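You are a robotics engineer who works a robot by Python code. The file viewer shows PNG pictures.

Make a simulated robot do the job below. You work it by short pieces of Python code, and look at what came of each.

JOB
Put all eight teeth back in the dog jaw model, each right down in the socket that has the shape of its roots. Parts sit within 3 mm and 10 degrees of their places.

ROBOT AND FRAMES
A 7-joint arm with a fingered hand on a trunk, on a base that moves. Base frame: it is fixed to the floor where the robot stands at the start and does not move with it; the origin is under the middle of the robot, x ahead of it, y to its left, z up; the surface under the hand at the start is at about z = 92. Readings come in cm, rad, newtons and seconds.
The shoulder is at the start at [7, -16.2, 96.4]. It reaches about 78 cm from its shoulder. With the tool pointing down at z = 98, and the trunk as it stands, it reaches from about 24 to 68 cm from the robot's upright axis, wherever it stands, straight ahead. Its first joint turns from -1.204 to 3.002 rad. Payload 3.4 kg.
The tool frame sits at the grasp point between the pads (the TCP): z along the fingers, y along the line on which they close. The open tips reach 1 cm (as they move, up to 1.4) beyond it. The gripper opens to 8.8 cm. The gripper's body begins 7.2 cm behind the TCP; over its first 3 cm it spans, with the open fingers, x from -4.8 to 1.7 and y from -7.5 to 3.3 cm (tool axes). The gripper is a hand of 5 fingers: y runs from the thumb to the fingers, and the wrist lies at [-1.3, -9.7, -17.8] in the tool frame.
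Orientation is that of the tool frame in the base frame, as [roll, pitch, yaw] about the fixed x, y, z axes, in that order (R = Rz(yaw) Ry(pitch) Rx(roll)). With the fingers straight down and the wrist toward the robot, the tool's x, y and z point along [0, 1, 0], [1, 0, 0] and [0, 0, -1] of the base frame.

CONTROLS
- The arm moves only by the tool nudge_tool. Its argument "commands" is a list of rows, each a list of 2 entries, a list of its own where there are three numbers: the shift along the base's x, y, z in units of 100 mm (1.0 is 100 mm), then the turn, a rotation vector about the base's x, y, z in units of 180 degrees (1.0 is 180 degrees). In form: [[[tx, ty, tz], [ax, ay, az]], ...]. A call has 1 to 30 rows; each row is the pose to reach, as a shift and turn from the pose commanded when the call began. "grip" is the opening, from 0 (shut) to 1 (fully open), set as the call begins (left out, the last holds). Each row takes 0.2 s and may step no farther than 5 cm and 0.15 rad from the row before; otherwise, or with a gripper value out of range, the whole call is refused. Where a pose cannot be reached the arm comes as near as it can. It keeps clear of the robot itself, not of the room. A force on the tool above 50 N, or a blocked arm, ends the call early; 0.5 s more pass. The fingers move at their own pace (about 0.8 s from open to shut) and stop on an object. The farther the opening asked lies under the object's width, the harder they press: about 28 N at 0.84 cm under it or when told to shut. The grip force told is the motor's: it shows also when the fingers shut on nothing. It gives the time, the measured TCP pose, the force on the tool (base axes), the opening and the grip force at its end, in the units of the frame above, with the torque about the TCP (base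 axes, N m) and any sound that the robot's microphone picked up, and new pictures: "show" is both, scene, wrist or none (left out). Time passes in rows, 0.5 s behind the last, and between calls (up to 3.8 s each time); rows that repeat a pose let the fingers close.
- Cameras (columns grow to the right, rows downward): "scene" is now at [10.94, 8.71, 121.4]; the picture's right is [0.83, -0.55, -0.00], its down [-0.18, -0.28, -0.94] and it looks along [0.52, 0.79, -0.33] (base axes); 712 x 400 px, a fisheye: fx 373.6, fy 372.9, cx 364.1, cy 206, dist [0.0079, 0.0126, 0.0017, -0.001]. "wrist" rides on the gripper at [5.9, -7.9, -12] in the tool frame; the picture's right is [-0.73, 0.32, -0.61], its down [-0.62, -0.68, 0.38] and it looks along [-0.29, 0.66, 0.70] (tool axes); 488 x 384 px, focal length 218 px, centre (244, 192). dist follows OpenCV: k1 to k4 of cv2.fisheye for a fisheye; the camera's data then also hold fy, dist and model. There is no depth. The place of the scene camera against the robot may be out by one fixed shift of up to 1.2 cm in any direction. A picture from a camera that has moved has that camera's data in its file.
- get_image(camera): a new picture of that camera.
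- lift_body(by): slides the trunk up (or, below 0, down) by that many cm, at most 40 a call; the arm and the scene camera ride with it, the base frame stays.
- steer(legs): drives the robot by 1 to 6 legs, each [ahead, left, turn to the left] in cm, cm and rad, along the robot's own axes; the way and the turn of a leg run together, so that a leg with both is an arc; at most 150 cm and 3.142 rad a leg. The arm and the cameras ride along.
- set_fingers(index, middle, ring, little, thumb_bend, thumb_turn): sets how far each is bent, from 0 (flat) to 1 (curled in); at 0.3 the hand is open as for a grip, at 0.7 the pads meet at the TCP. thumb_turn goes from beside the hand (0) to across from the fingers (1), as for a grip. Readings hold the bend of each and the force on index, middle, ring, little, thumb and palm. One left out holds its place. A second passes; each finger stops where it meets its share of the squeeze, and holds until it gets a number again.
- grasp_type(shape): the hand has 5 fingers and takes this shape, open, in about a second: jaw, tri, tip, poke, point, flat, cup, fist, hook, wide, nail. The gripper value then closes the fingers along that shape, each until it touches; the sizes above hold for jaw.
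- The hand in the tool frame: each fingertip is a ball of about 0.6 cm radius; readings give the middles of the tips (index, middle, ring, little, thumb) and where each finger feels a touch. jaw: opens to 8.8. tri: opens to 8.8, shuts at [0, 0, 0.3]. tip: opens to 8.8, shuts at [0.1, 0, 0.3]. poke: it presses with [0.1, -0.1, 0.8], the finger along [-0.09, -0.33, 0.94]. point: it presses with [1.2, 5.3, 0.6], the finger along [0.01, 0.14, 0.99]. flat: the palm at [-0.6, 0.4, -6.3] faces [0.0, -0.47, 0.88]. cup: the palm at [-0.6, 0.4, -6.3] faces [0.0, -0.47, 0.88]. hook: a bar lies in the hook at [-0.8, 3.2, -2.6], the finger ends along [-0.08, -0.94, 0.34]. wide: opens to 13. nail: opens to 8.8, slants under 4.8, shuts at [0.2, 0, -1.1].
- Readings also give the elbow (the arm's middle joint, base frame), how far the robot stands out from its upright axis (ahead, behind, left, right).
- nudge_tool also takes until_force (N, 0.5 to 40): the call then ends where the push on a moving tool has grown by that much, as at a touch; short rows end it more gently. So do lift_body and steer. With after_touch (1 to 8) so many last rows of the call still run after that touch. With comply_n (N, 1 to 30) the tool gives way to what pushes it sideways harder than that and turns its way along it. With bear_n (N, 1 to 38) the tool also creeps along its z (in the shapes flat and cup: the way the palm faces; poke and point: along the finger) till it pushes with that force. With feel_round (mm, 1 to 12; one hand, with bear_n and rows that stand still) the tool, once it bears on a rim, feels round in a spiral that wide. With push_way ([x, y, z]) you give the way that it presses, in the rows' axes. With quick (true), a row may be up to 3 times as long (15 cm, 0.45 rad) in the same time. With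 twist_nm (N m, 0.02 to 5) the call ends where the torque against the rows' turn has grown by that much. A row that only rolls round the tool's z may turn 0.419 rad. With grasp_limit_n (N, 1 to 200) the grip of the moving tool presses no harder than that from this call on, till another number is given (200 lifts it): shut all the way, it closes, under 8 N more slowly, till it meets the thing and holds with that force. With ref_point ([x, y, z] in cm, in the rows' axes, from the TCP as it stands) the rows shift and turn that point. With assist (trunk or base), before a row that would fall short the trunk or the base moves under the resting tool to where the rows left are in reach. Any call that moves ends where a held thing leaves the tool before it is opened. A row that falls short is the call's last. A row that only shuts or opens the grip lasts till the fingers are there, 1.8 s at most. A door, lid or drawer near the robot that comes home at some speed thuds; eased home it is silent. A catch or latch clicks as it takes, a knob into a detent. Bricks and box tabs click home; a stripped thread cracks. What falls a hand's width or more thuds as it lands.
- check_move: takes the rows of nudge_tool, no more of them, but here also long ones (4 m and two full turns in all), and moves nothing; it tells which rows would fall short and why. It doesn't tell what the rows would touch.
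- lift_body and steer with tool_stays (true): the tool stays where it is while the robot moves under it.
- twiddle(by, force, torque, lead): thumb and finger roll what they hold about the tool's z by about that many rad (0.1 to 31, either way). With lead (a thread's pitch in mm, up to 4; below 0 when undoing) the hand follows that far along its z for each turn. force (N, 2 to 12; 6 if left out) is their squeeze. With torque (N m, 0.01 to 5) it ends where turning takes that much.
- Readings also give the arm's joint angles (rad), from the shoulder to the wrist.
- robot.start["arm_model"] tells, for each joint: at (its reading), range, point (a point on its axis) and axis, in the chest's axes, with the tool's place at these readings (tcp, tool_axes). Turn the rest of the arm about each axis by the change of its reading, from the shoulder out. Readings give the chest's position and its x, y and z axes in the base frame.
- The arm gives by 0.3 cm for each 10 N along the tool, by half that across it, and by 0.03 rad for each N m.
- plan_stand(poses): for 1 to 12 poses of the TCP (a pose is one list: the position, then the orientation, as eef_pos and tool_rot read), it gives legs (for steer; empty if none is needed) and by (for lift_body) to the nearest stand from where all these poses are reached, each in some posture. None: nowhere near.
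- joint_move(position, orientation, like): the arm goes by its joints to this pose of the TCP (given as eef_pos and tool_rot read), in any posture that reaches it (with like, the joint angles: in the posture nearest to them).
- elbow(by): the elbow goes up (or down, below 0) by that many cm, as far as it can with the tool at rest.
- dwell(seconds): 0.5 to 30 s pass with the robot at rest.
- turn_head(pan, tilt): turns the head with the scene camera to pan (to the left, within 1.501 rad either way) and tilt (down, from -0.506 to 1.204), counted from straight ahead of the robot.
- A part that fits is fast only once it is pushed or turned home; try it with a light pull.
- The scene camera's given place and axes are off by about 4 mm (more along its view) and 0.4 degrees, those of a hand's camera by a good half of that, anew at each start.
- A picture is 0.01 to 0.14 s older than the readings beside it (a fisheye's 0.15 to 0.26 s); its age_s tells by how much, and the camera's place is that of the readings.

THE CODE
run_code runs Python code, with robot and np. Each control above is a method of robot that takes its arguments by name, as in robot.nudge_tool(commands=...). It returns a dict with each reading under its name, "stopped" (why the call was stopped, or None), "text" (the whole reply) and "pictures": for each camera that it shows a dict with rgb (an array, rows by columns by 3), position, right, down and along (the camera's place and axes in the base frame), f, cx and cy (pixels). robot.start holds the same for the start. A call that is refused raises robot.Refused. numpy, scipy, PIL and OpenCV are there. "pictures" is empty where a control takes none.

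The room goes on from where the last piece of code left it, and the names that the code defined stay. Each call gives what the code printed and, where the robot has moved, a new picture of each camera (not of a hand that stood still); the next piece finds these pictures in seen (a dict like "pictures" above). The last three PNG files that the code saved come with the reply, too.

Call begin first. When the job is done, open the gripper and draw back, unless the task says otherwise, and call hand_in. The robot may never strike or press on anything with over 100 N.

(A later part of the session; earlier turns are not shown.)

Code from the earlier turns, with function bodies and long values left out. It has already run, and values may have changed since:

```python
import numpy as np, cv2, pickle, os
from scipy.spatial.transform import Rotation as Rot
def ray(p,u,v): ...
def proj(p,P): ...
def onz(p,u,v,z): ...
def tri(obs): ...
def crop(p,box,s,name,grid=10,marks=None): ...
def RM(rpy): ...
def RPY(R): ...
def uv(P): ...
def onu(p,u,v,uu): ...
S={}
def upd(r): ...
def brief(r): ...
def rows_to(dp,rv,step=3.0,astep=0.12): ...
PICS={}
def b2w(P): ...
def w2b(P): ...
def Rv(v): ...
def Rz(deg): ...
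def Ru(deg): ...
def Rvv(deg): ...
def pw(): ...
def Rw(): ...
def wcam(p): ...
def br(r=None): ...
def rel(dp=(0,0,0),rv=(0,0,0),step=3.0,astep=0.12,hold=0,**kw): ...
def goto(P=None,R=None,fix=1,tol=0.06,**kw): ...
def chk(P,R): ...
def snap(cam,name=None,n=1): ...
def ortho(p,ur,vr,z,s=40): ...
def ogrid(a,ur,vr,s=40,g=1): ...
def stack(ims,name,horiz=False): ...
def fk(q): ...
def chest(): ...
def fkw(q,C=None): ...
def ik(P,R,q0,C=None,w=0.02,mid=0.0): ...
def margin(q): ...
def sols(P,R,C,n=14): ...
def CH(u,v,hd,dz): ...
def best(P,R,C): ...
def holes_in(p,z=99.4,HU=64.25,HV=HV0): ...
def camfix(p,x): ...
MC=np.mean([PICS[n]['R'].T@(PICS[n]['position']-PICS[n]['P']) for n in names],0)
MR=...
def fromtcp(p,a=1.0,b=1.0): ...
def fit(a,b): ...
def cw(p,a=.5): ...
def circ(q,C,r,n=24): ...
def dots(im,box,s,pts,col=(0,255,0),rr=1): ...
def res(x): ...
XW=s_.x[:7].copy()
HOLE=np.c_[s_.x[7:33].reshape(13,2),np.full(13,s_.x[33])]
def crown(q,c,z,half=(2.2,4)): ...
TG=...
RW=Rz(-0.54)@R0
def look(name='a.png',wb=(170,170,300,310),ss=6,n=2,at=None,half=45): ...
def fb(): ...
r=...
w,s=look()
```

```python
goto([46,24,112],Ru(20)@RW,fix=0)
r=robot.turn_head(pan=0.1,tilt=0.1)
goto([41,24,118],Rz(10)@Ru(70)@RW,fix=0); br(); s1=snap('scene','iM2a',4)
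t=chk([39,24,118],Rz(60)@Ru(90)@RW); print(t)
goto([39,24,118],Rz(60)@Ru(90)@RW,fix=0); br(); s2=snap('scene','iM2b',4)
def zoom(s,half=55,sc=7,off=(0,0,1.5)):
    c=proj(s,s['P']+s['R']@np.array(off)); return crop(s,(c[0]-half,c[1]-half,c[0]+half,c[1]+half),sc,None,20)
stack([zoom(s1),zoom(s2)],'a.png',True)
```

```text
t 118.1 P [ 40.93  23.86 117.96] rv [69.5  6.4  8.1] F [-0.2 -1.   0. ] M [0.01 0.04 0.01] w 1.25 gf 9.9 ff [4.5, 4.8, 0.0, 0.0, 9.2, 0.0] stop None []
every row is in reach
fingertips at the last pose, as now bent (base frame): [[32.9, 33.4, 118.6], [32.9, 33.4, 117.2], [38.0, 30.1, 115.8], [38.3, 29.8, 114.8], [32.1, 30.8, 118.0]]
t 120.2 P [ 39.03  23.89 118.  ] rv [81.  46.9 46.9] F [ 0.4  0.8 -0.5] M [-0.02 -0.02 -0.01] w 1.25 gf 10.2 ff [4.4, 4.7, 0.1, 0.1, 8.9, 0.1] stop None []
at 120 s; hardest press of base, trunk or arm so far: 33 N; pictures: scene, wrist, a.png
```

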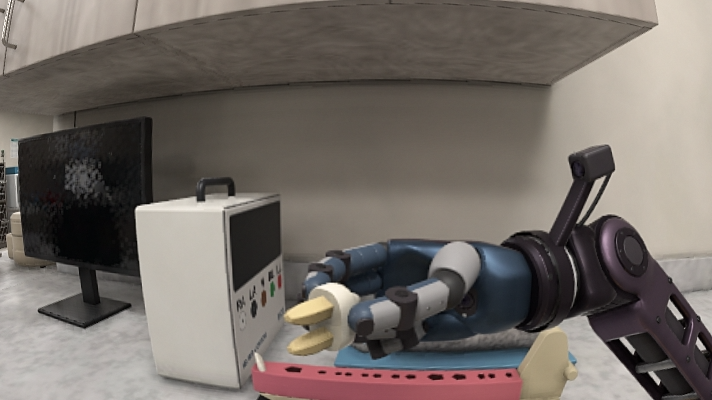

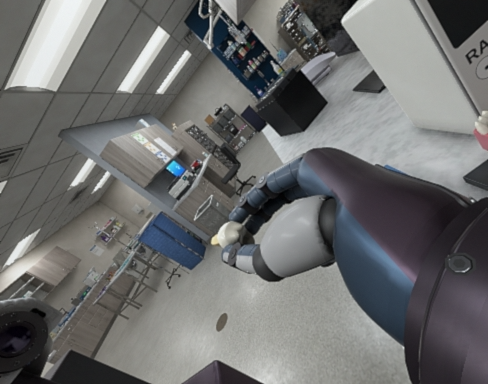

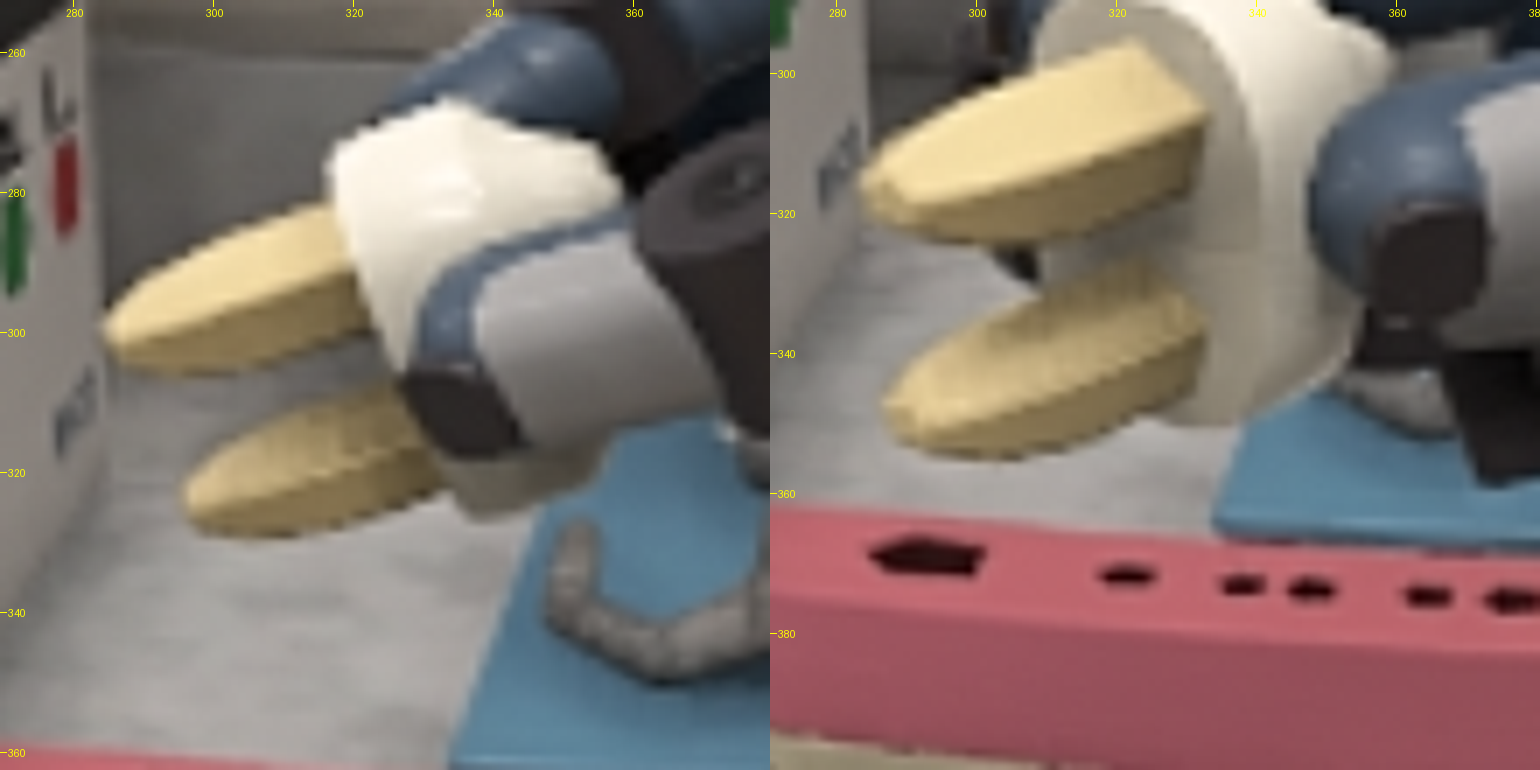

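```python
print(S['r']['text'])
q=np.array(S['r']['joint angles']); print(fkw(q)[2], b2w(S['r']['elbow']))
r=robot.turn_head(pan=-0.9,tilt=0.55); print(r['text'][-300:])
```

```text
time: 120.2
eef_pos: [32.81, 31.9, 118.0]
tool_rot: [0.125, -1.569, -0.423]
force: [0.2, 0.9, -0.5]
moment: [-0.02, -0.02, -0.01]
width: 1.25
finger_force: 10.2
shape: tri
bend: [0.64, 0.64, 1.0, 1.0, 0.66, 1.0]
finger forces: [4.4, 4.7, 0.1, 0.1, 8.9, 0.1]
fingertips: [[0.7, 1.21, 0.32], [-0.74, 1.26, 0.28], [-2.05, -0.31, -5.5], [-3.09, -0.52, -5.9], [-0.03, -1.32, 0.33]]
touch: [[0.64, 0.88, 0.38], [-0.7, 0.89, 0.35], -, -, [0.04, -0.94, 0.37]]
joint angles: [1.529, 0.581, -0.763, 1.854, 2.615, -0.946, 1.014]
elbow: [43.99, -0.91, 98.18]
joints allow a turn about the tool's z of: [0.698, -2.094]
the forearm leant on something, up to 34 N
trunk travel left (down, up): [-45.0, 49.0]
robot x, y, heading: [4.16, 22.78, 0.221]
stands out: [46.7, 26.1, 26.1, 39.1]
chest position: [4.11, 22.43, 97.28]
chest axes: [[0.9763, 0.2162, -0.0007], [-0.2162, 0.9763, 0.0011], [0.0009, -0.001, 1.0]]
head pan, tilt: [0.099, 0.098]
hardest press of base, trunk or arm so far: 33 N
[[ 15.829  11.527  97.275]
 [ 15.805   4.867  97.276]
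 [ 23.52   -0.248  96.954]
 [ 42.708 -10.545  98.216]
 [ 46.683  -5.688 104.434]
 [ 49.561   6.861 116.646]
 [ 47.385  11.916 116.648]] [ 42.71  -10.573  98.18 ]
 [-45.9, 48.1]
robot x, y, heading: [4.13, 22.79, 0.221]
stands out: [46.7, 26.1, 26.1, 39.1]
chest position: [4.1, 22.32, 97.29]
chest axes: [[0.9763, 0.2162, -0.0008], [-0.2162, 0.9763, 0.0015], [0.0011, -0.0013, 1.0]]
head pan, tilt: [-0.901, 0.55]
hardest press of base, trunk or arm so far: 46 N
at 122 s; hardest press of base, trunk or arm so far: 46 N; pictures: scene, wrist
```

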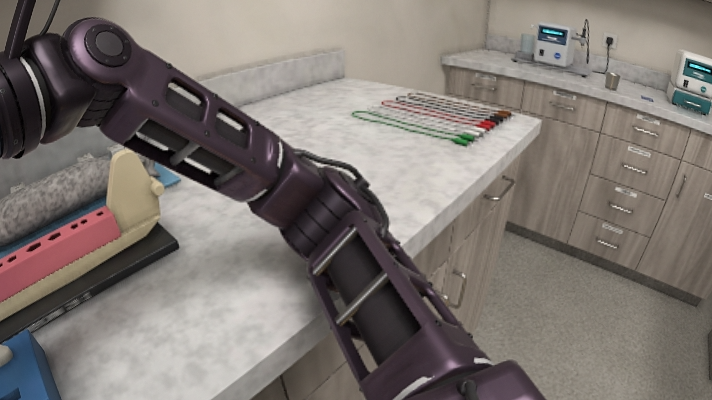

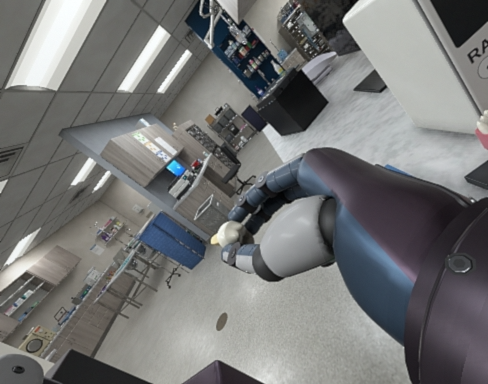

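```python
r=upd(robot.lift_body(by=12)); print(r['text'])
```

```text
time: 123.8
eef_pos: [32.97, 31.99, 129.68]
tool_rot: [-0.707, -1.565, 0.408]
force: [0.3, 0.7, -0.3]
moment: [0.01, 0.01, 0.03]
width: 1.22
finger_force: 10.1
shape: tri
bend: [0.64, 0.64, 1.0, 1.0, 0.65, 1.0]
finger forces: [4.1, 4.9, 0.0, 0.1, 9.2, 0.0]
fingertips: [[0.81, 1.27, 0.27], [-0.74, 1.26, 0.28], [-2.05, -0.31, -5.5], [-3.09, -0.52, -5.9], [-0.03, -1.32, 0.33]]
touch: [[0.69, 0.9, 0.29], [-0.74, 0.86, 0.46], -, -, [0.03, -0.87, 0.31]]
joint angles: [1.531, 0.581, -0.768, 1.847, 2.618, -0.946, 1.012]
elbow: [43.8, -0.72, 110.19]
the forearm leant on something, up to 38 N
trunk travel left (down, up): [-57.9, 36.1]
robot x, y, heading: [4.14, 22.79, 0.221]
stands out: [46.9, 26.1, 26.1, 39.1]
chest position: [4.15, 22.31, 109.29]
chest axes: [[0.9763, 0.2163, -0.0009], [-0.2163, 0.9763, 0.0015], [0.0012, -0.0013, 1.0]]
head pan, tilt: [-0.901, 0.55]
hardest press of base, trunk or arm so far: 46 N
at 124 s; hardest press of base, trunk or arm so far: 46 N; pictures: scene, wrist
```

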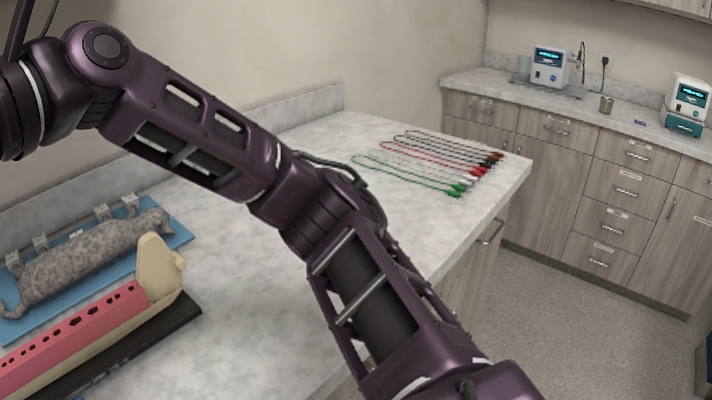

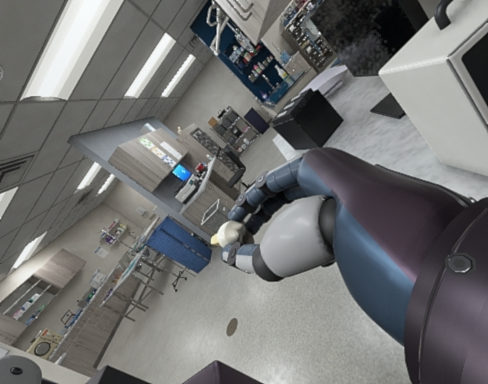

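```python
lib5=r'''
def armok(verbose=False):
    r=S['r']; q=np.array(r['joint angles']); pts=fkw(q)[2]; e=b2w(r['elbow']); ok=True
    chain=np.vstack([np.linspace(pts[2],pts[3],5),np.linspace(pts[3],pts[5],5)])
    for p in chain:
        if p[0]>31 and p[2]<104: ok=False
        if p[0]>52 and p[2]<111: ok=False
        if p[0]>53 and p[2]>135.5: ok=False
        if p[0]>62 and p[1]>38 and p[2]<130: ok=False
    if 'leant' in r['text']: ok=False; print([l for l in r['text'].split('\n') if 'leant' in l])
    if verbose or not ok: print('  q',q,'m %.2f'%margin(q),'elbow',e.round(0),'wrist',pts[5].round(0),'chest z',r['chest position'][2],'ok',ok)
    return ok
def sgo(P=None,R=None,cs=7,ca=0.3,fix=1,step=2.5,astep=0.1,**kw):
    P=pw() if P is None else np.array(P,float); R=Rw() if R is None else R
    P0,Ra=pw(),Rw(); rv=Rot.from_matrix(R@Ra.T).as_rotvec()
    n=max(1,int(np.ceil(max(np.linalg.norm(P-P0)/cs,np.linalg.norm(rv)/ca))))
    for i in range(1,n+1):
        Pi=P0+(P-P0)*i/n; Ri=Rv(rv*i/n)@Ra
        r=goto(Pi,Ri,fix=fix if i==n else 0,step=step,astep=astep,**kw)
        if r['stopped'] or not armok(): br(); raise RuntimeError('sgo halted')
        if np.linalg.norm(pw()-Pi)>1.0 or np.linalg.norm(Rot.from_matrix(Ri@Rw().T).as_rotvec())>0.06:
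            br(); armok(True); raise RuntimeError('sgo fell short')
    return S['r']
'''
open('lib5.py','w').write(lib5); exec(lib5)
rel(hold=1); armok(True)
r=robot.turn_head(pan=0.0,tilt=0.6)
sgo([41,24,127],Rz(10)@Ru(70)@RW,fix=0); armok(True)
sgo([48,22,115],Ru(20)@RW,fix=0); armok(True)
sgo([54,18,108],RW); br(); armok(True); fb()
print(chk([64.25,10.27,100.4],RW))
w,s=look()
```

```text
q [ 1.532  0.583 -0.766  1.85   2.618 -0.944  1.016] m 0.24 elbow [ 42. -11. 110.] wrist [ 50.   7. 129.] chest z 109.28 ok True
  q [ 2.086  0.913 -1.124  2.288  1.681 -0.84   2.082] m 0.23 elbow [ 33. -18. 121.] wrist [ 34.   6. 132.] chest z 109.49 ok True
  q [ 2.424  0.616 -1.667  2.124  1.723 -1.229  1.714] m 0.18 elbow [ 34. -11. 130.] wrist [ 38.  15. 131.] chest z 109.19 ok True
t 136.6 P [ 54.1   18.02 107.99] rv [ 0.1 -0.1 -0.7] F [ 0.3 -0.7 -1.5] M [-0.01  0.02  0.01] w 1.24 gf 6.9 ff [3.3, 2.8, 0.0, 0.0, 5.5, 0.0] stop None []
  q [ 2.482  0.461 -2.035  2.03   1.639 -1.168  1.506] m 0.25 elbow [ 35.  -7. 131.] wrist [ 44.  17. 126.] chest z 109.16 ok True
  tips [0.7, 1.27, 0.33] [-0.85, 1.29, 0.43] [0.0, -1.33, 0.27] touch [[0.62, 0.87, 0.39], [-0.87, 0.92, 0.38], None, None, [-0.04, -0.94, 0.37]]
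every row is in reach
fingertips at the last pose, as now bent (base frame): [[61.6, 25.1, 100.2], [61.9, 23.7, 100.1], [60.6, 22.1, 106.1], [60.6, 21.1, 106.5], [59.2, 23.9, 100.2]]
at 137 s; hardest press of base, trunk or arm so far: 46 N; pictures: scene, wrist, a.png
```

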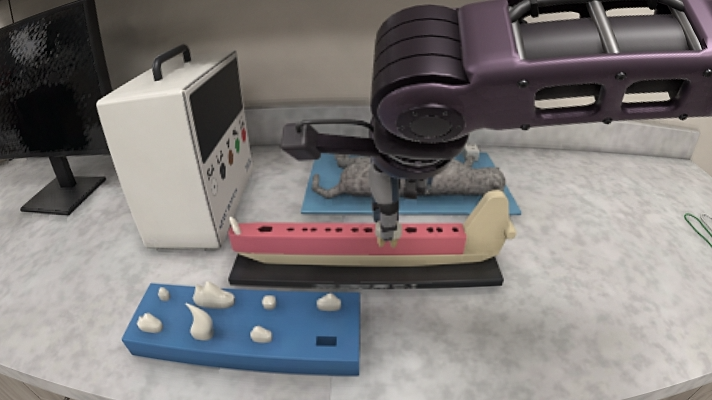

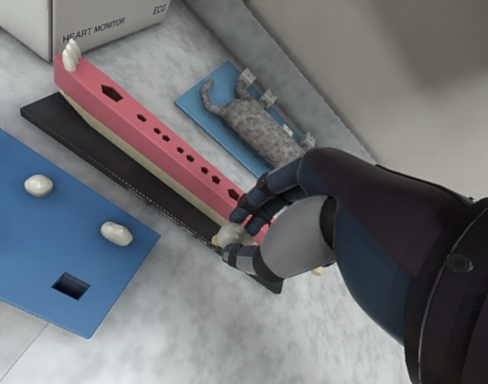

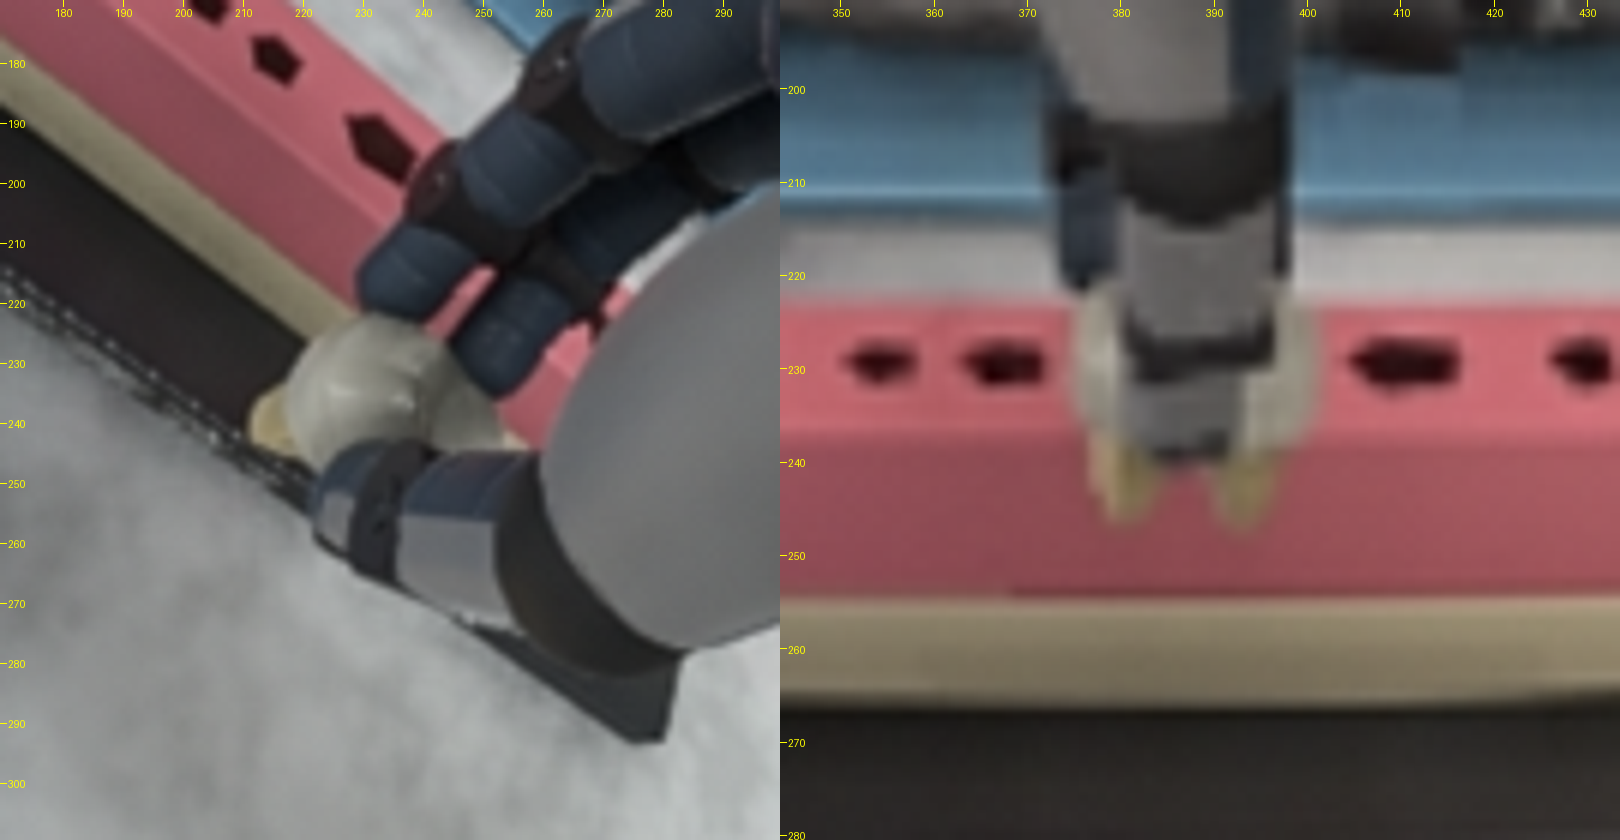

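```python
SK={'C':HOLE[0],'P1':HOLE[1],'P2':HOLE[2:4].mean(0),'P3':HOLE[4:6].mean(0),'P4':HOLE[6:8].mean(0),'M1':HOLE[8:10].mean(0),'M2':HOLE[10:12].mean(0),'M3':HOLE[12]}
goto([64.22,10.27,106],RW,fix=0); goto([64.22,10.27,103.2],RW,step=1.2,until_force=5); br(); fb(); armok(True)
w,s=look(half=35)
```

```text
t 140.6 P [ 64.33  10.25 103.35] rv [ 0.3  0.2 -0.7] F [-0.3 -0.8  0.3] M [ 0.02 -0.   -0.02] w 1.27 gf 6.8 ff [3.6, 3.0, 0.1, 0.1, 5.9, 0.0] stop None []
  tips [0.62, 1.21, 0.3] [-0.85, 1.29, 0.43] [-0.14, -1.24, 0.22] touch [[0.61, 0.87, 0.36], [-0.76, 0.92, 0.39], None, None, [-0.09, -0.92, 0.44]]
  q [ 2.262  0.588 -2.136  1.766  1.499 -1.038  1.197] m 0.38 elbow [ 37. -11. 125.] wrist [ 55.   9. 121.] chest z 109.24 ok True
at 141 s; hardest press of base, trunk or arm so far: 46 N; pictures: scene, wrist, a.png
```

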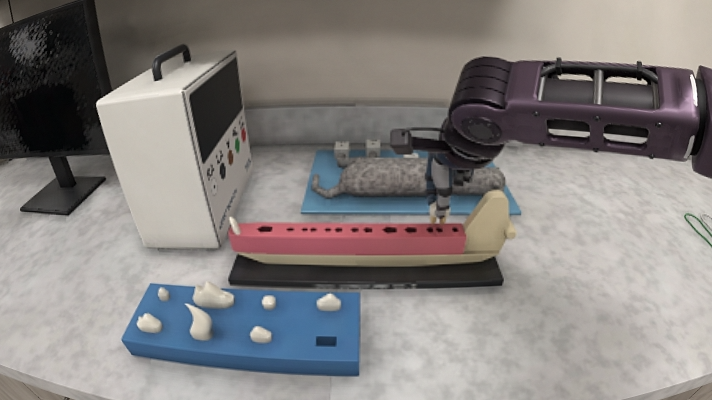

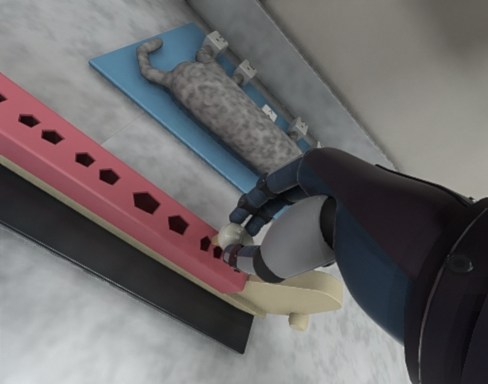

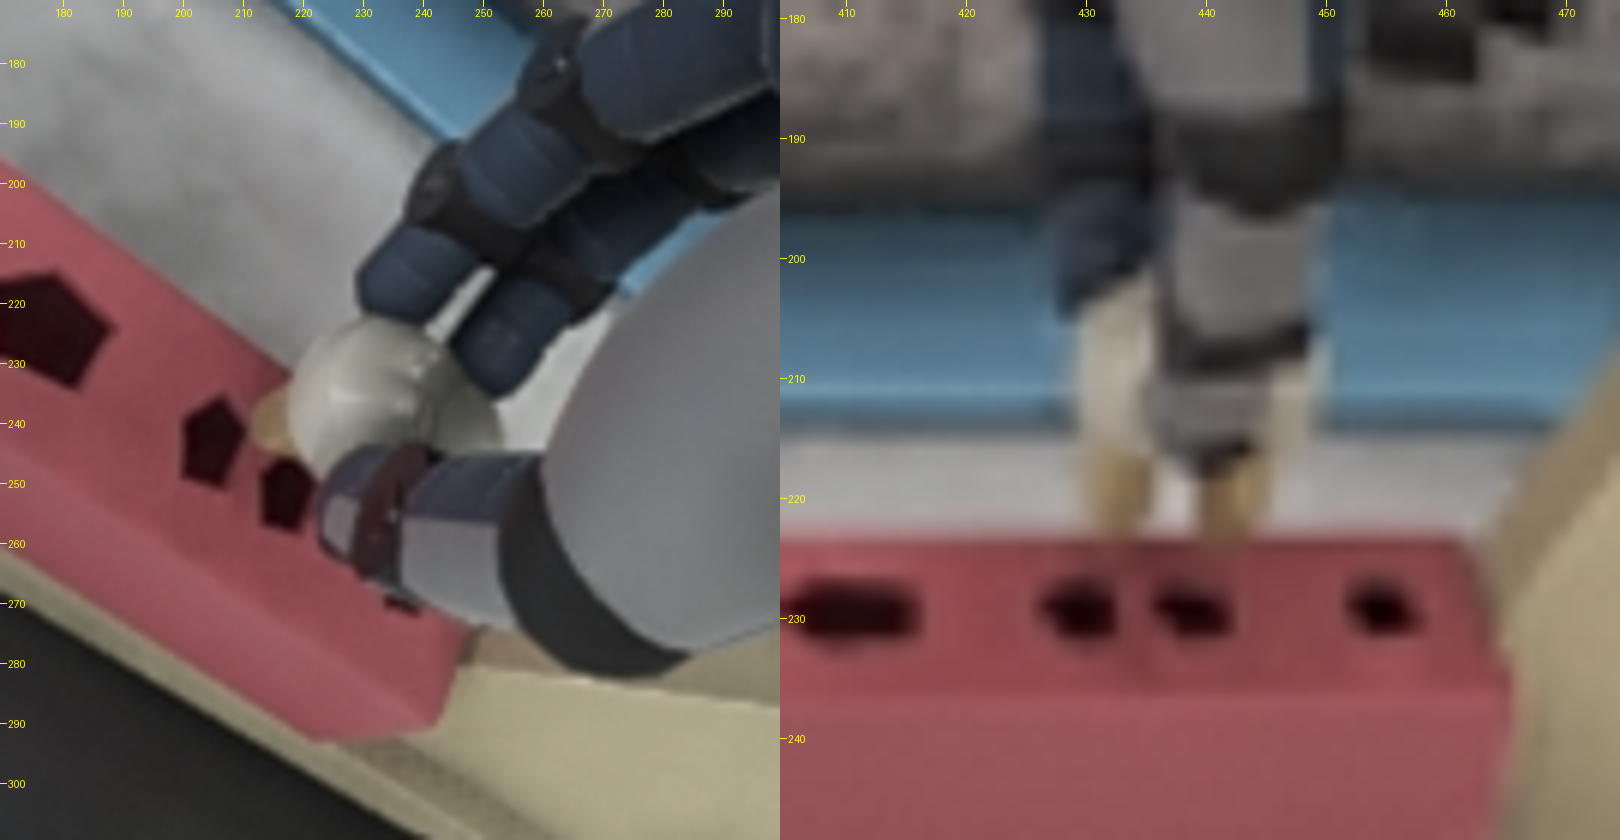

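```python
def reltri(w,s,wt,st,wh,sh,H):
    qw=cw(w); dw=proj(qw,H)-wh; ds=proj(s,H)-sh
    X,e=tri([(qw,*(np.array(wt)+dw)),(s,*(np.array(st)+ds))]); print('hole px resid',dw.round(1),ds.round(1),'tip-hole',(X-H).round(2),e)
    return X
X=reltri(w,s,(213,240.5),(432.4,223),(204.7,243.3),(429.5,229),HOLE[10])
print('in tool',Rw().T@(X-pw()))
```

```text
hole px resid [ 0.1 -0.3] [3.7 4.8] tip-hole [ 0.18 -0.28  0.9 ] [array([0.8, 0.3]), array([-0.4,  0.1])]
in tool [0.378 0.103 3.324]
at 141 s; hardest press of base, trunk or arm so far: 46 N; pictures: none, as the robot has not moved
```

```python
rel([-0.15,0.25,-0.4],step=0.3); br()
r=rel([0,0,-1.3],step=0.15,until_force=4); br(); fb()
w,s=look(half=35)
```

```text
t 141.5 P [ 64.1   10.58 102.78] rv [ 0.1  0.1 -0.7] F [ 0.1 -0.8 -0.5] M [ 0.05 -0.02  0.03] w 1.27 gf 6.9 ff [3.6, 3.0, 0.0, 0.0, 6.0, 0.0] stop None []
t 143.9 P [ 64.15  10.5  101.6 ] rv [ 0.1  0.1 -0.7] F [-0.2  0.   0.2] M [-0.01 -0.03  0.01] w 1.27 gf 7.6 ff [3.7, 3.2, 0.0, 0.1, 5.5, 0.1] stop None []
  tips [0.62, 1.21, 0.3] [-0.71, 1.23, 0.29] [-0.02, -1.31, 0.28] touch [[0.63, 0.89, 0.39], [-0.75, 0.93, 0.47], None, None, [-0.14, -0.94, 0.41]]
at 144 s; hardest press of base, trunk or arm so far: 46 N; pictures: scene, wrist, a.png
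```

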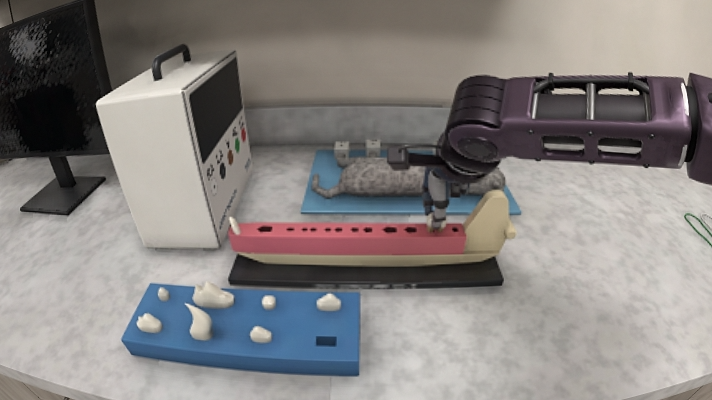

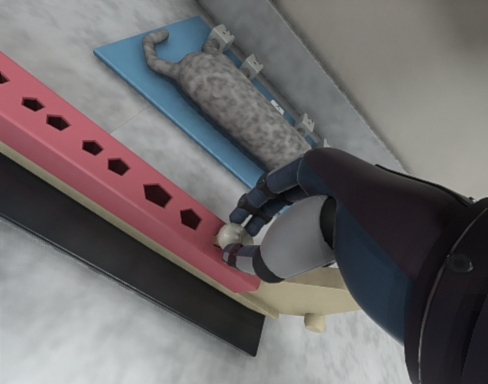

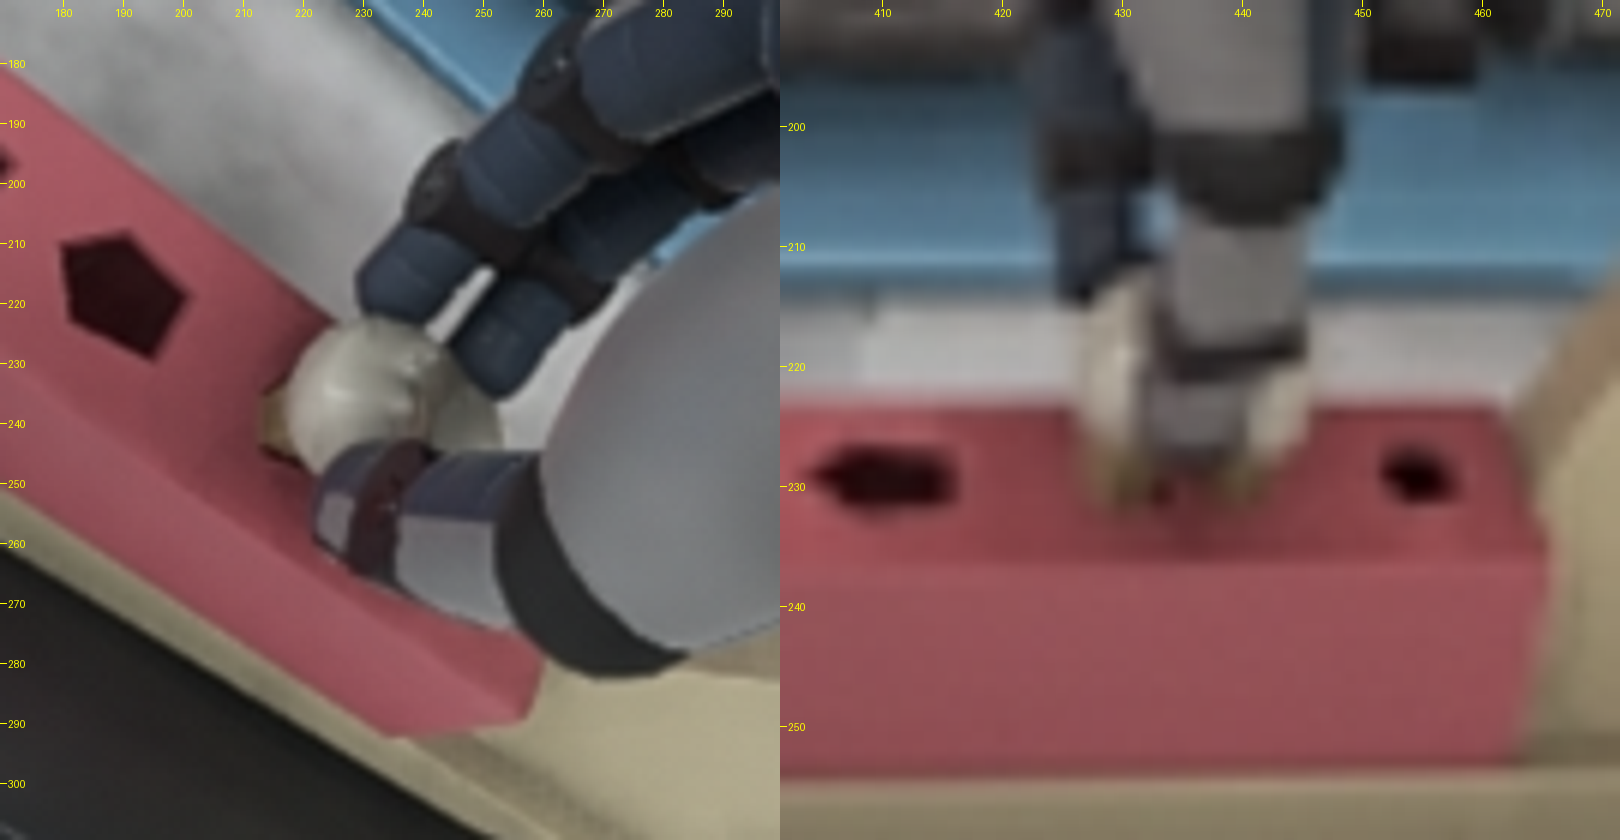

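```python
r=rel([0.03,-0.06,-1.6],step=0.12,until_force=5); br(); fb(); print([l for l in r['text'].split('\n') if 'sound' in l or 'click' in l or 'hear' in l])
w,s=look(half=35)
```

```text
t 146.8 P [ 64.17  10.44 100.69] rv [ 0.2  0.1 -0.6] F [2.8 1.8 1.8] M [0.   0.02 0.03] w 1.33 gf 9.5 ff [5.2, 5.1, 0.0, 0.1, 8.4, 0.1] stop stopped in row 12: the force on the tool changed by as much as was asked; the commanded pose now lies on the row's line, as far along as the tool got []
  tips [0.62, 1.21, 0.3] [-0.83, 1.28, 0.37] [-0.02, -1.31, 0.15] touch [[0.59, 0.85, 0.27], [-0.75, 0.84, 0.5], None, None, [-0.02, -0.93, 0.41]]
[]
at 147 s; hardest press of base, trunk or arm so far: 46 N; pictures: scene, wrist, a.png
```

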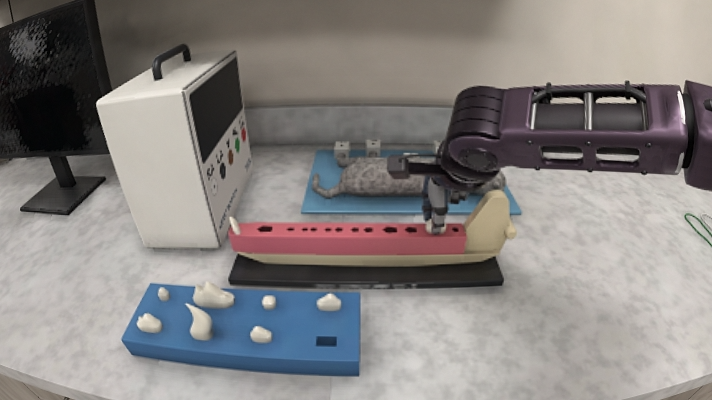

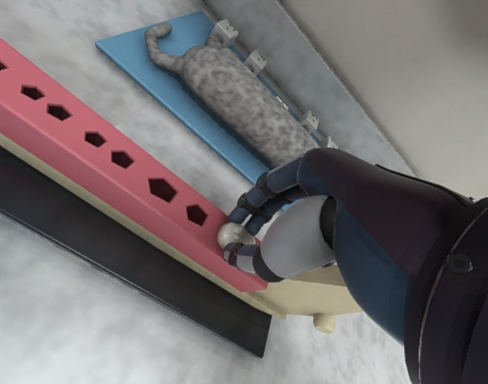

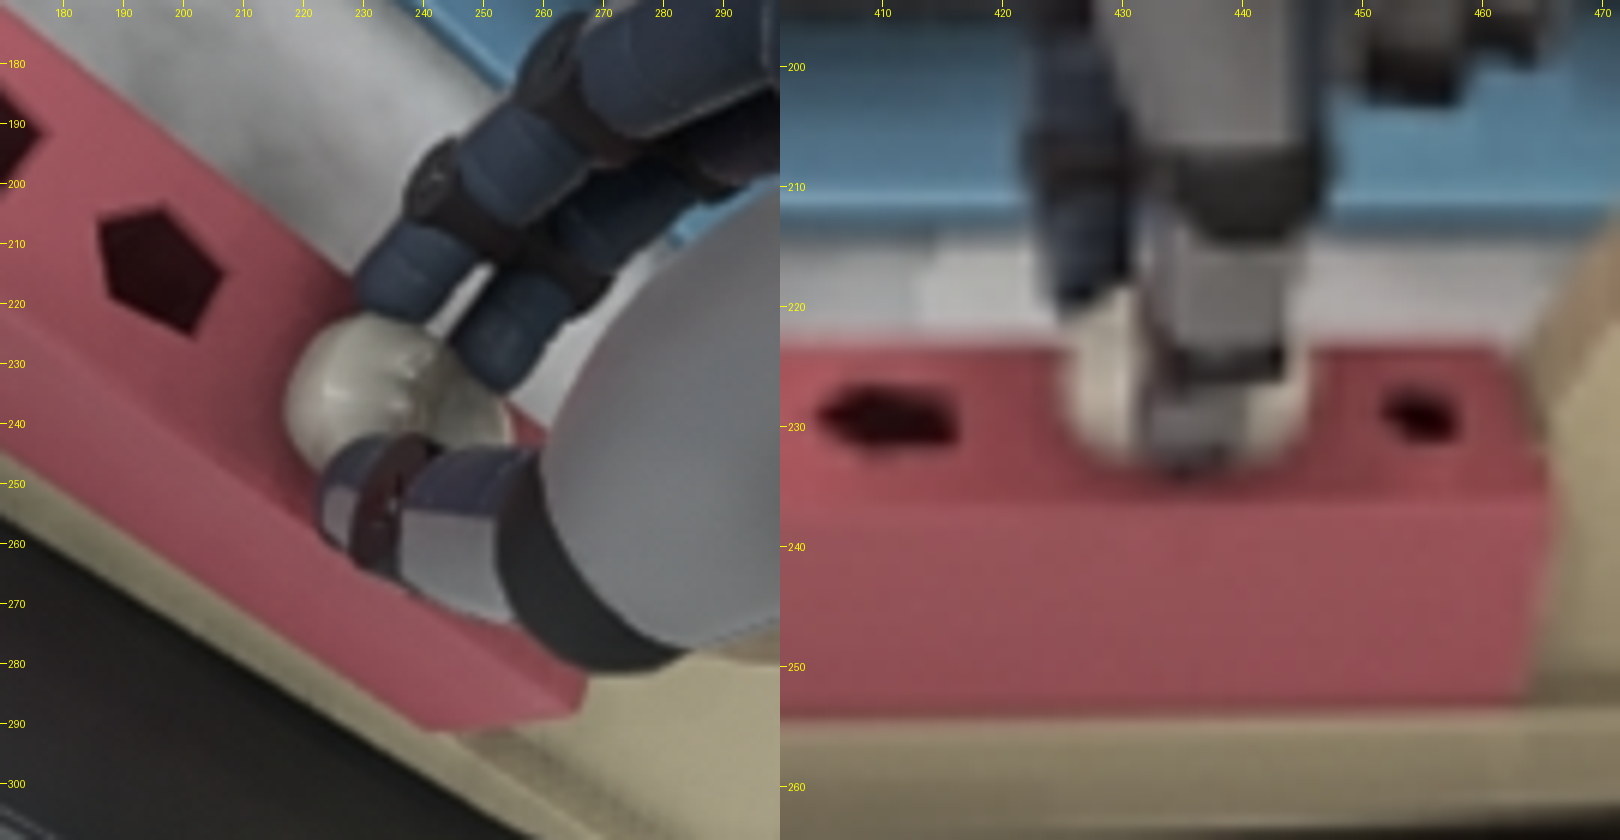

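```python
r=rel([0.07,0.04,0],hold=2); br()
r=rel([0,0,-0.5],step=0.06,until_force=6); br(); fb()
r=rel([0,0,0.08],grip=0.36,hold=4); br(); fb()
r=rel([0,0,3.5],step=0.8); br()
w,s=look(half=35,at=SK['M2'],wb=(150,190,280,310))
```

```text
t 147.5 P [ 64.17  10.44 100.69] rv [ 0.2  0.1 -0.6] F [2.6 2.4 1. ] M [0.   0.01 0.02] w 1.33 gf 10.3 ff [5.3, 5.2, 0.0, 0.1, 8.3, 0.1] stop None []
t 150.1 P [ 64.12  10.58 100.65] rv [ 0.1  0.1 -0.7] F [0.8 1.2 1.9] M [-0.02  0.06  0.06] w 1.37 gf 9.5 ff [4.8, 5.2, 0.0, 0.0, 9.3, 0.1] stop stopped in row 9: the force on the tool changed by as much as was asked; the commanded pose now lies on the row's line, as far along as the tool got []
  tips [0.62, 1.21, 0.3] [-0.83, 1.28, 0.37] [-0.02, -1.31, 0.15] touch [[0.62, 0.93, 0.31], [-0.82, 0.92, 0.39], None, None, [-0.06, -0.89, 0.4]]
t 152.1 P [ 64.12  10.53 100.68] rv [ 0.1  0.1 -0.7] F [-0.4  0.2  0.2] M [ 0.03  0.   -0.01] w 3.3 gf 0.1 ff [0.0, 0.0, 0.0, 0.1, 0.0, 0.0] stop None []
  tips [0.79, 2.13, 0.28] [-0.78, 2.19, 0.22] [-0.14, -2.31, 0.2] touch None
t 153.4 P [ 64.09  10.48 103.89] rv [ 0.1  0.1 -0.7] F [ 0.6 -0.7  0.4] M [-0.04  0.01  0.01] w 3.3 gf 0.1 ff [0.0, 0.1, 0.0, 0.0, 0.0, 0.1] stop None []
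at 153 s; hardest press of base, trunk or arm so far: 46 N; pictures: scene, wrist, a.png
```

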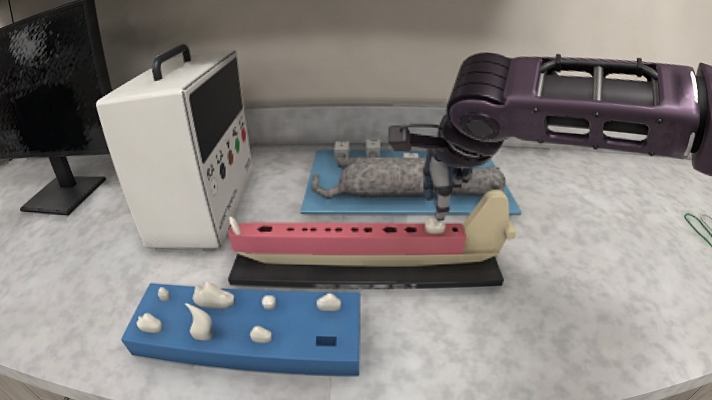

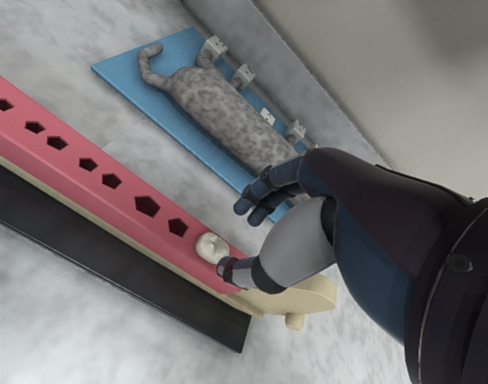

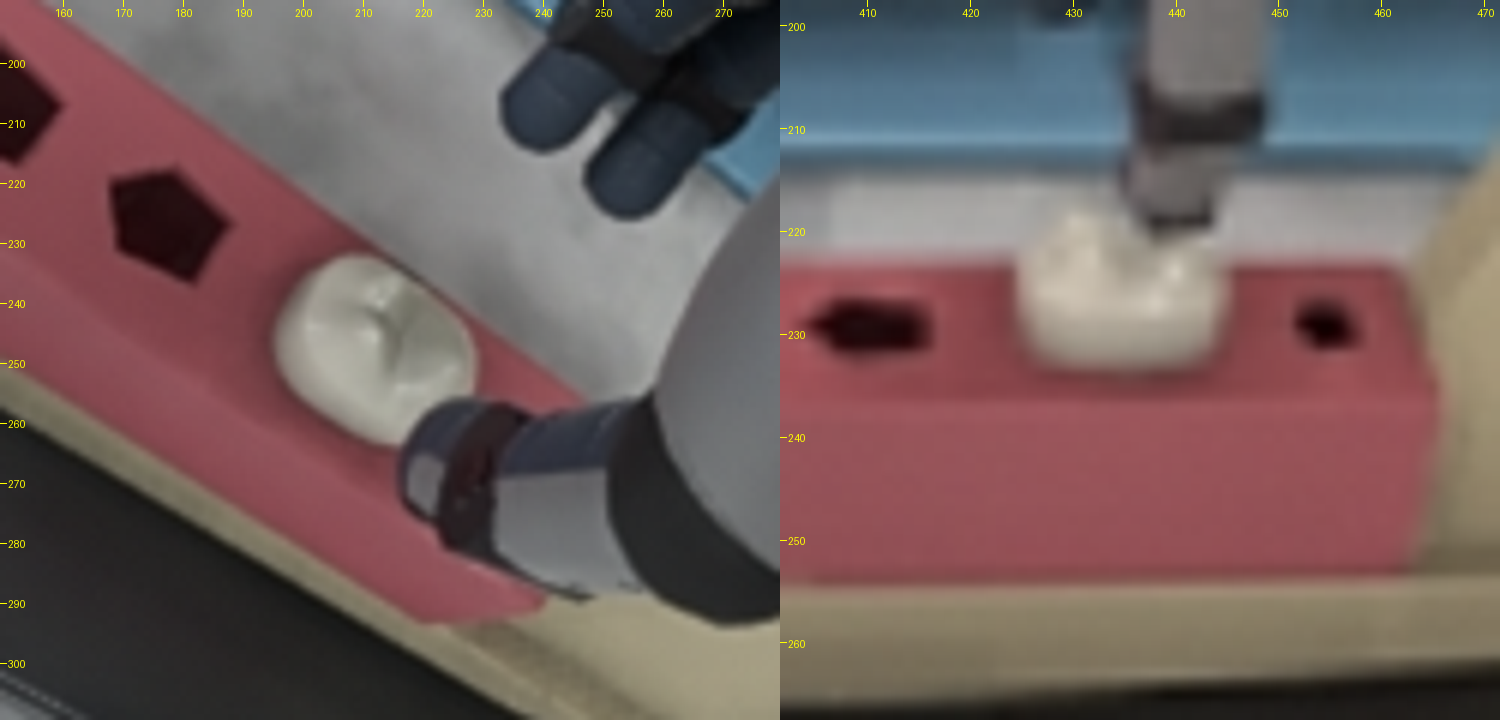

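```python
def approach(t,shape,width,R=None,zh=103.5,off=(0,0)):
    R=RW if R is None else R
    c=np.array(TG[t])+off
    if S['r']['shape']!=shape: upd(robot.grasp_type(shape=shape))
    rel(grip=width/8.75,hold=3)
    sgo([*c,zh],R,fix=0); goto([*c,98.0],R,step=1.2,until_force=4); br()
def touch(t,R=None,off=(0,0)):
    R=RW if R is None else R
    goto([*(np.array(TG[t])+off),96.9],R,step=0.5,until_force=3,tol=0.05); br()
    if S['r']['stopped']: return
    r=rel([0,0,-0.9],step=0.07,until_force=2.5); br(); fb()
sgo([60,18,107],RW,fix=0)
approach('M3','tip',3.0); armok(True)
touch('M3')
w,s=look(half=35)
```

```text
t 165.8 P [53.62 32.   98.01] rv [-0.3 -0.2 -0.3] F [ 0.1 -1.   1.3] M [-0.   -0.02  0.02] w 2.95 gf 0.1 ff [0.0, 0.1, 0.0, 0.1, 0.0, 0.0] stop None []
  q [ 2.269 -0.021 -2.037  1.859  1.482 -1.114  1.887] m 0.30 elbow [ 40.   8. 128.] wrist [ 44.  31. 116.] chest z 109.11 ok True
t 167.5 P [53.71 32.01 96.85] rv [-0.2 -0.1 -0.3] F [ 0.1  0.7 -0.3] M [0.01 0.01 0.  ] w 2.95 gf 0.1 ff [0.1, 0.0, 0.1, 0.0, 0.0, 0.0] stop None []
t 169.5 P [53.47 31.99 96.49] rv [-0.2 -0.1 -0.3] F [ 1.1 -0.8  1.1] M [-0.01  0.   -0.01] w 2.97 gf 0.0 ff [0.9, 0.0, 0.1, 0.0, 0.3, 0.1] stop stopped in row 8: the force on the tool changed by as much as was asked; the commanded pose now lies on the row's line, as far along as the tool got []
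  tips [0.01, 2.07, 0.26] [-0.75, -0.25, -3.85] [0.03, -2.17, 0.25] touch [[0.19, 2.31, 1.01], None, None, None, None]
at 170 s; hardest press of base, trunk or arm so far: 46 N; pictures: scene, wrist, a.png
```

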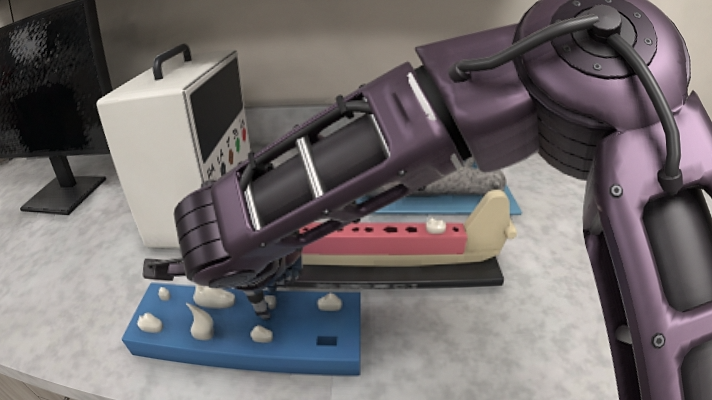

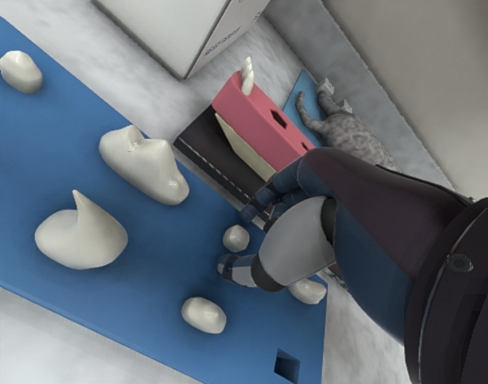

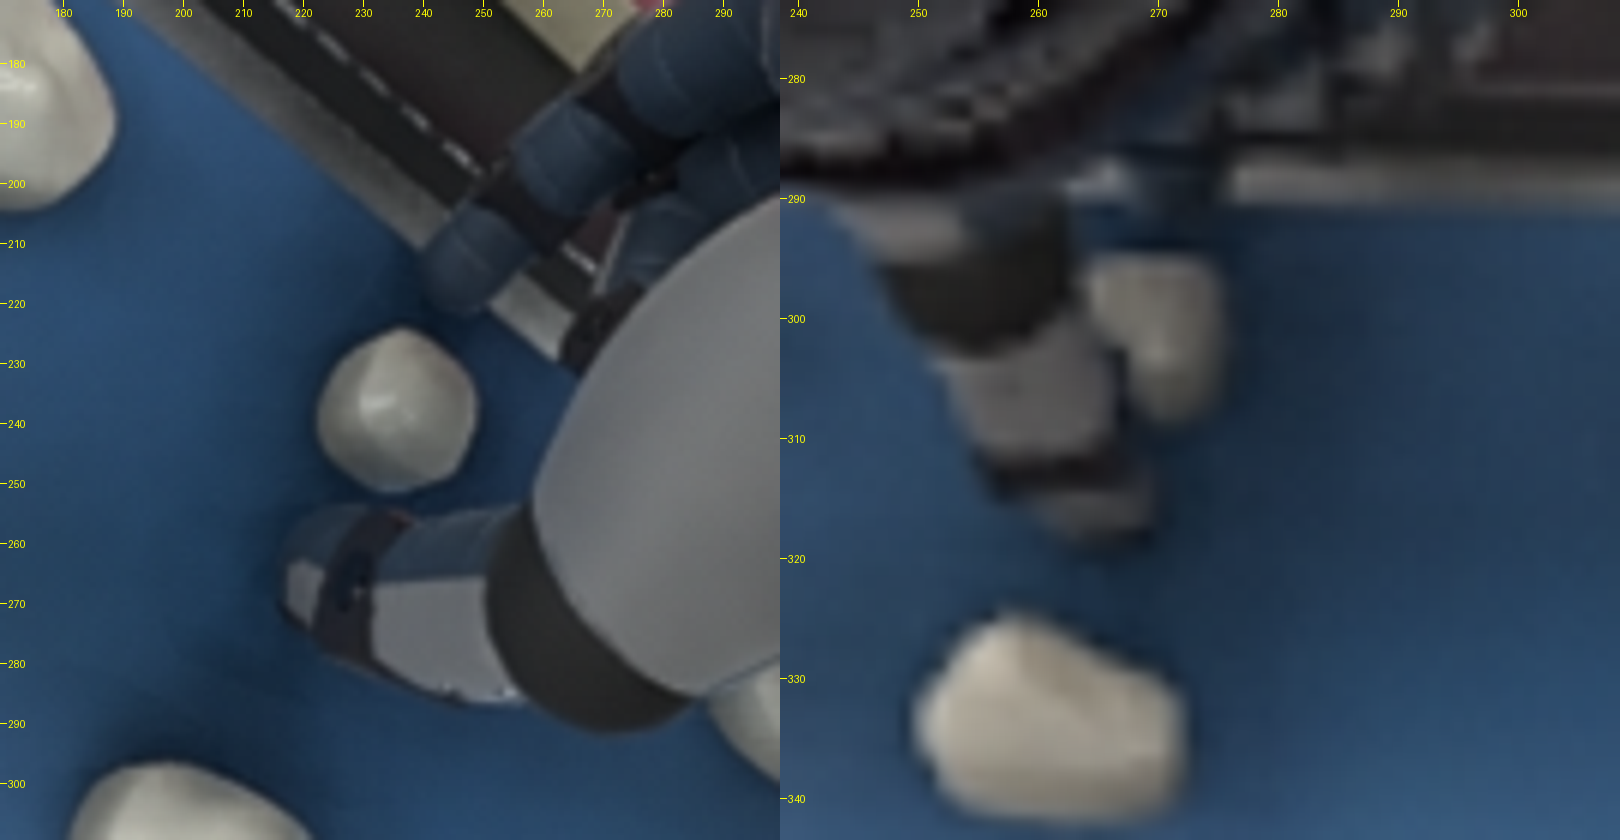

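```python
def intool(px,zt):
    q=camfix({'position':MC,'right':MR[:,0],'down':MR[:,1],'along':MR[:,2],'f':217.6,'cx':244.,'cy':192.},XW)
    return onz(q,px[0],px[1],zt)
print(intool((235.6,237.8),0.4), intool((235.6,237.8),0.55), 'M2 was',intool((236.5,238),0.4))
r=rel(grip=0.0,grasp_limit_n=6,hold=7); br(); fb()
w,s=look(half=35); PICS['gM3']=w
```

```text
[ 0.068 -0.15   0.4  ] [-0.006 -0.056  0.55 ] M2 was [-0.003 -0.119  0.4  ]
t 171.3 P [53.45 31.98 96.49] rv [-0.2  0.  -0.3] F [0.1 1.  1.6] M [-0.02 -0.01  0.02] w 1.19 gf 6.0 ff [6.8, 0.0, 0.1, 0.0, 6.0, 0.1] stop None []
  tips [-0.01, 1.09, 0.34] [-0.65, -0.24, -4.48] [0.0, -1.33, 0.15] touch [[0.03, 0.75, 0.41], None, None, None, [0.11, -0.76, 0.21]]
at 171 s; hardest press of base, trunk or arm so far: 46 N; pictures: scene, wrist, a.png
```

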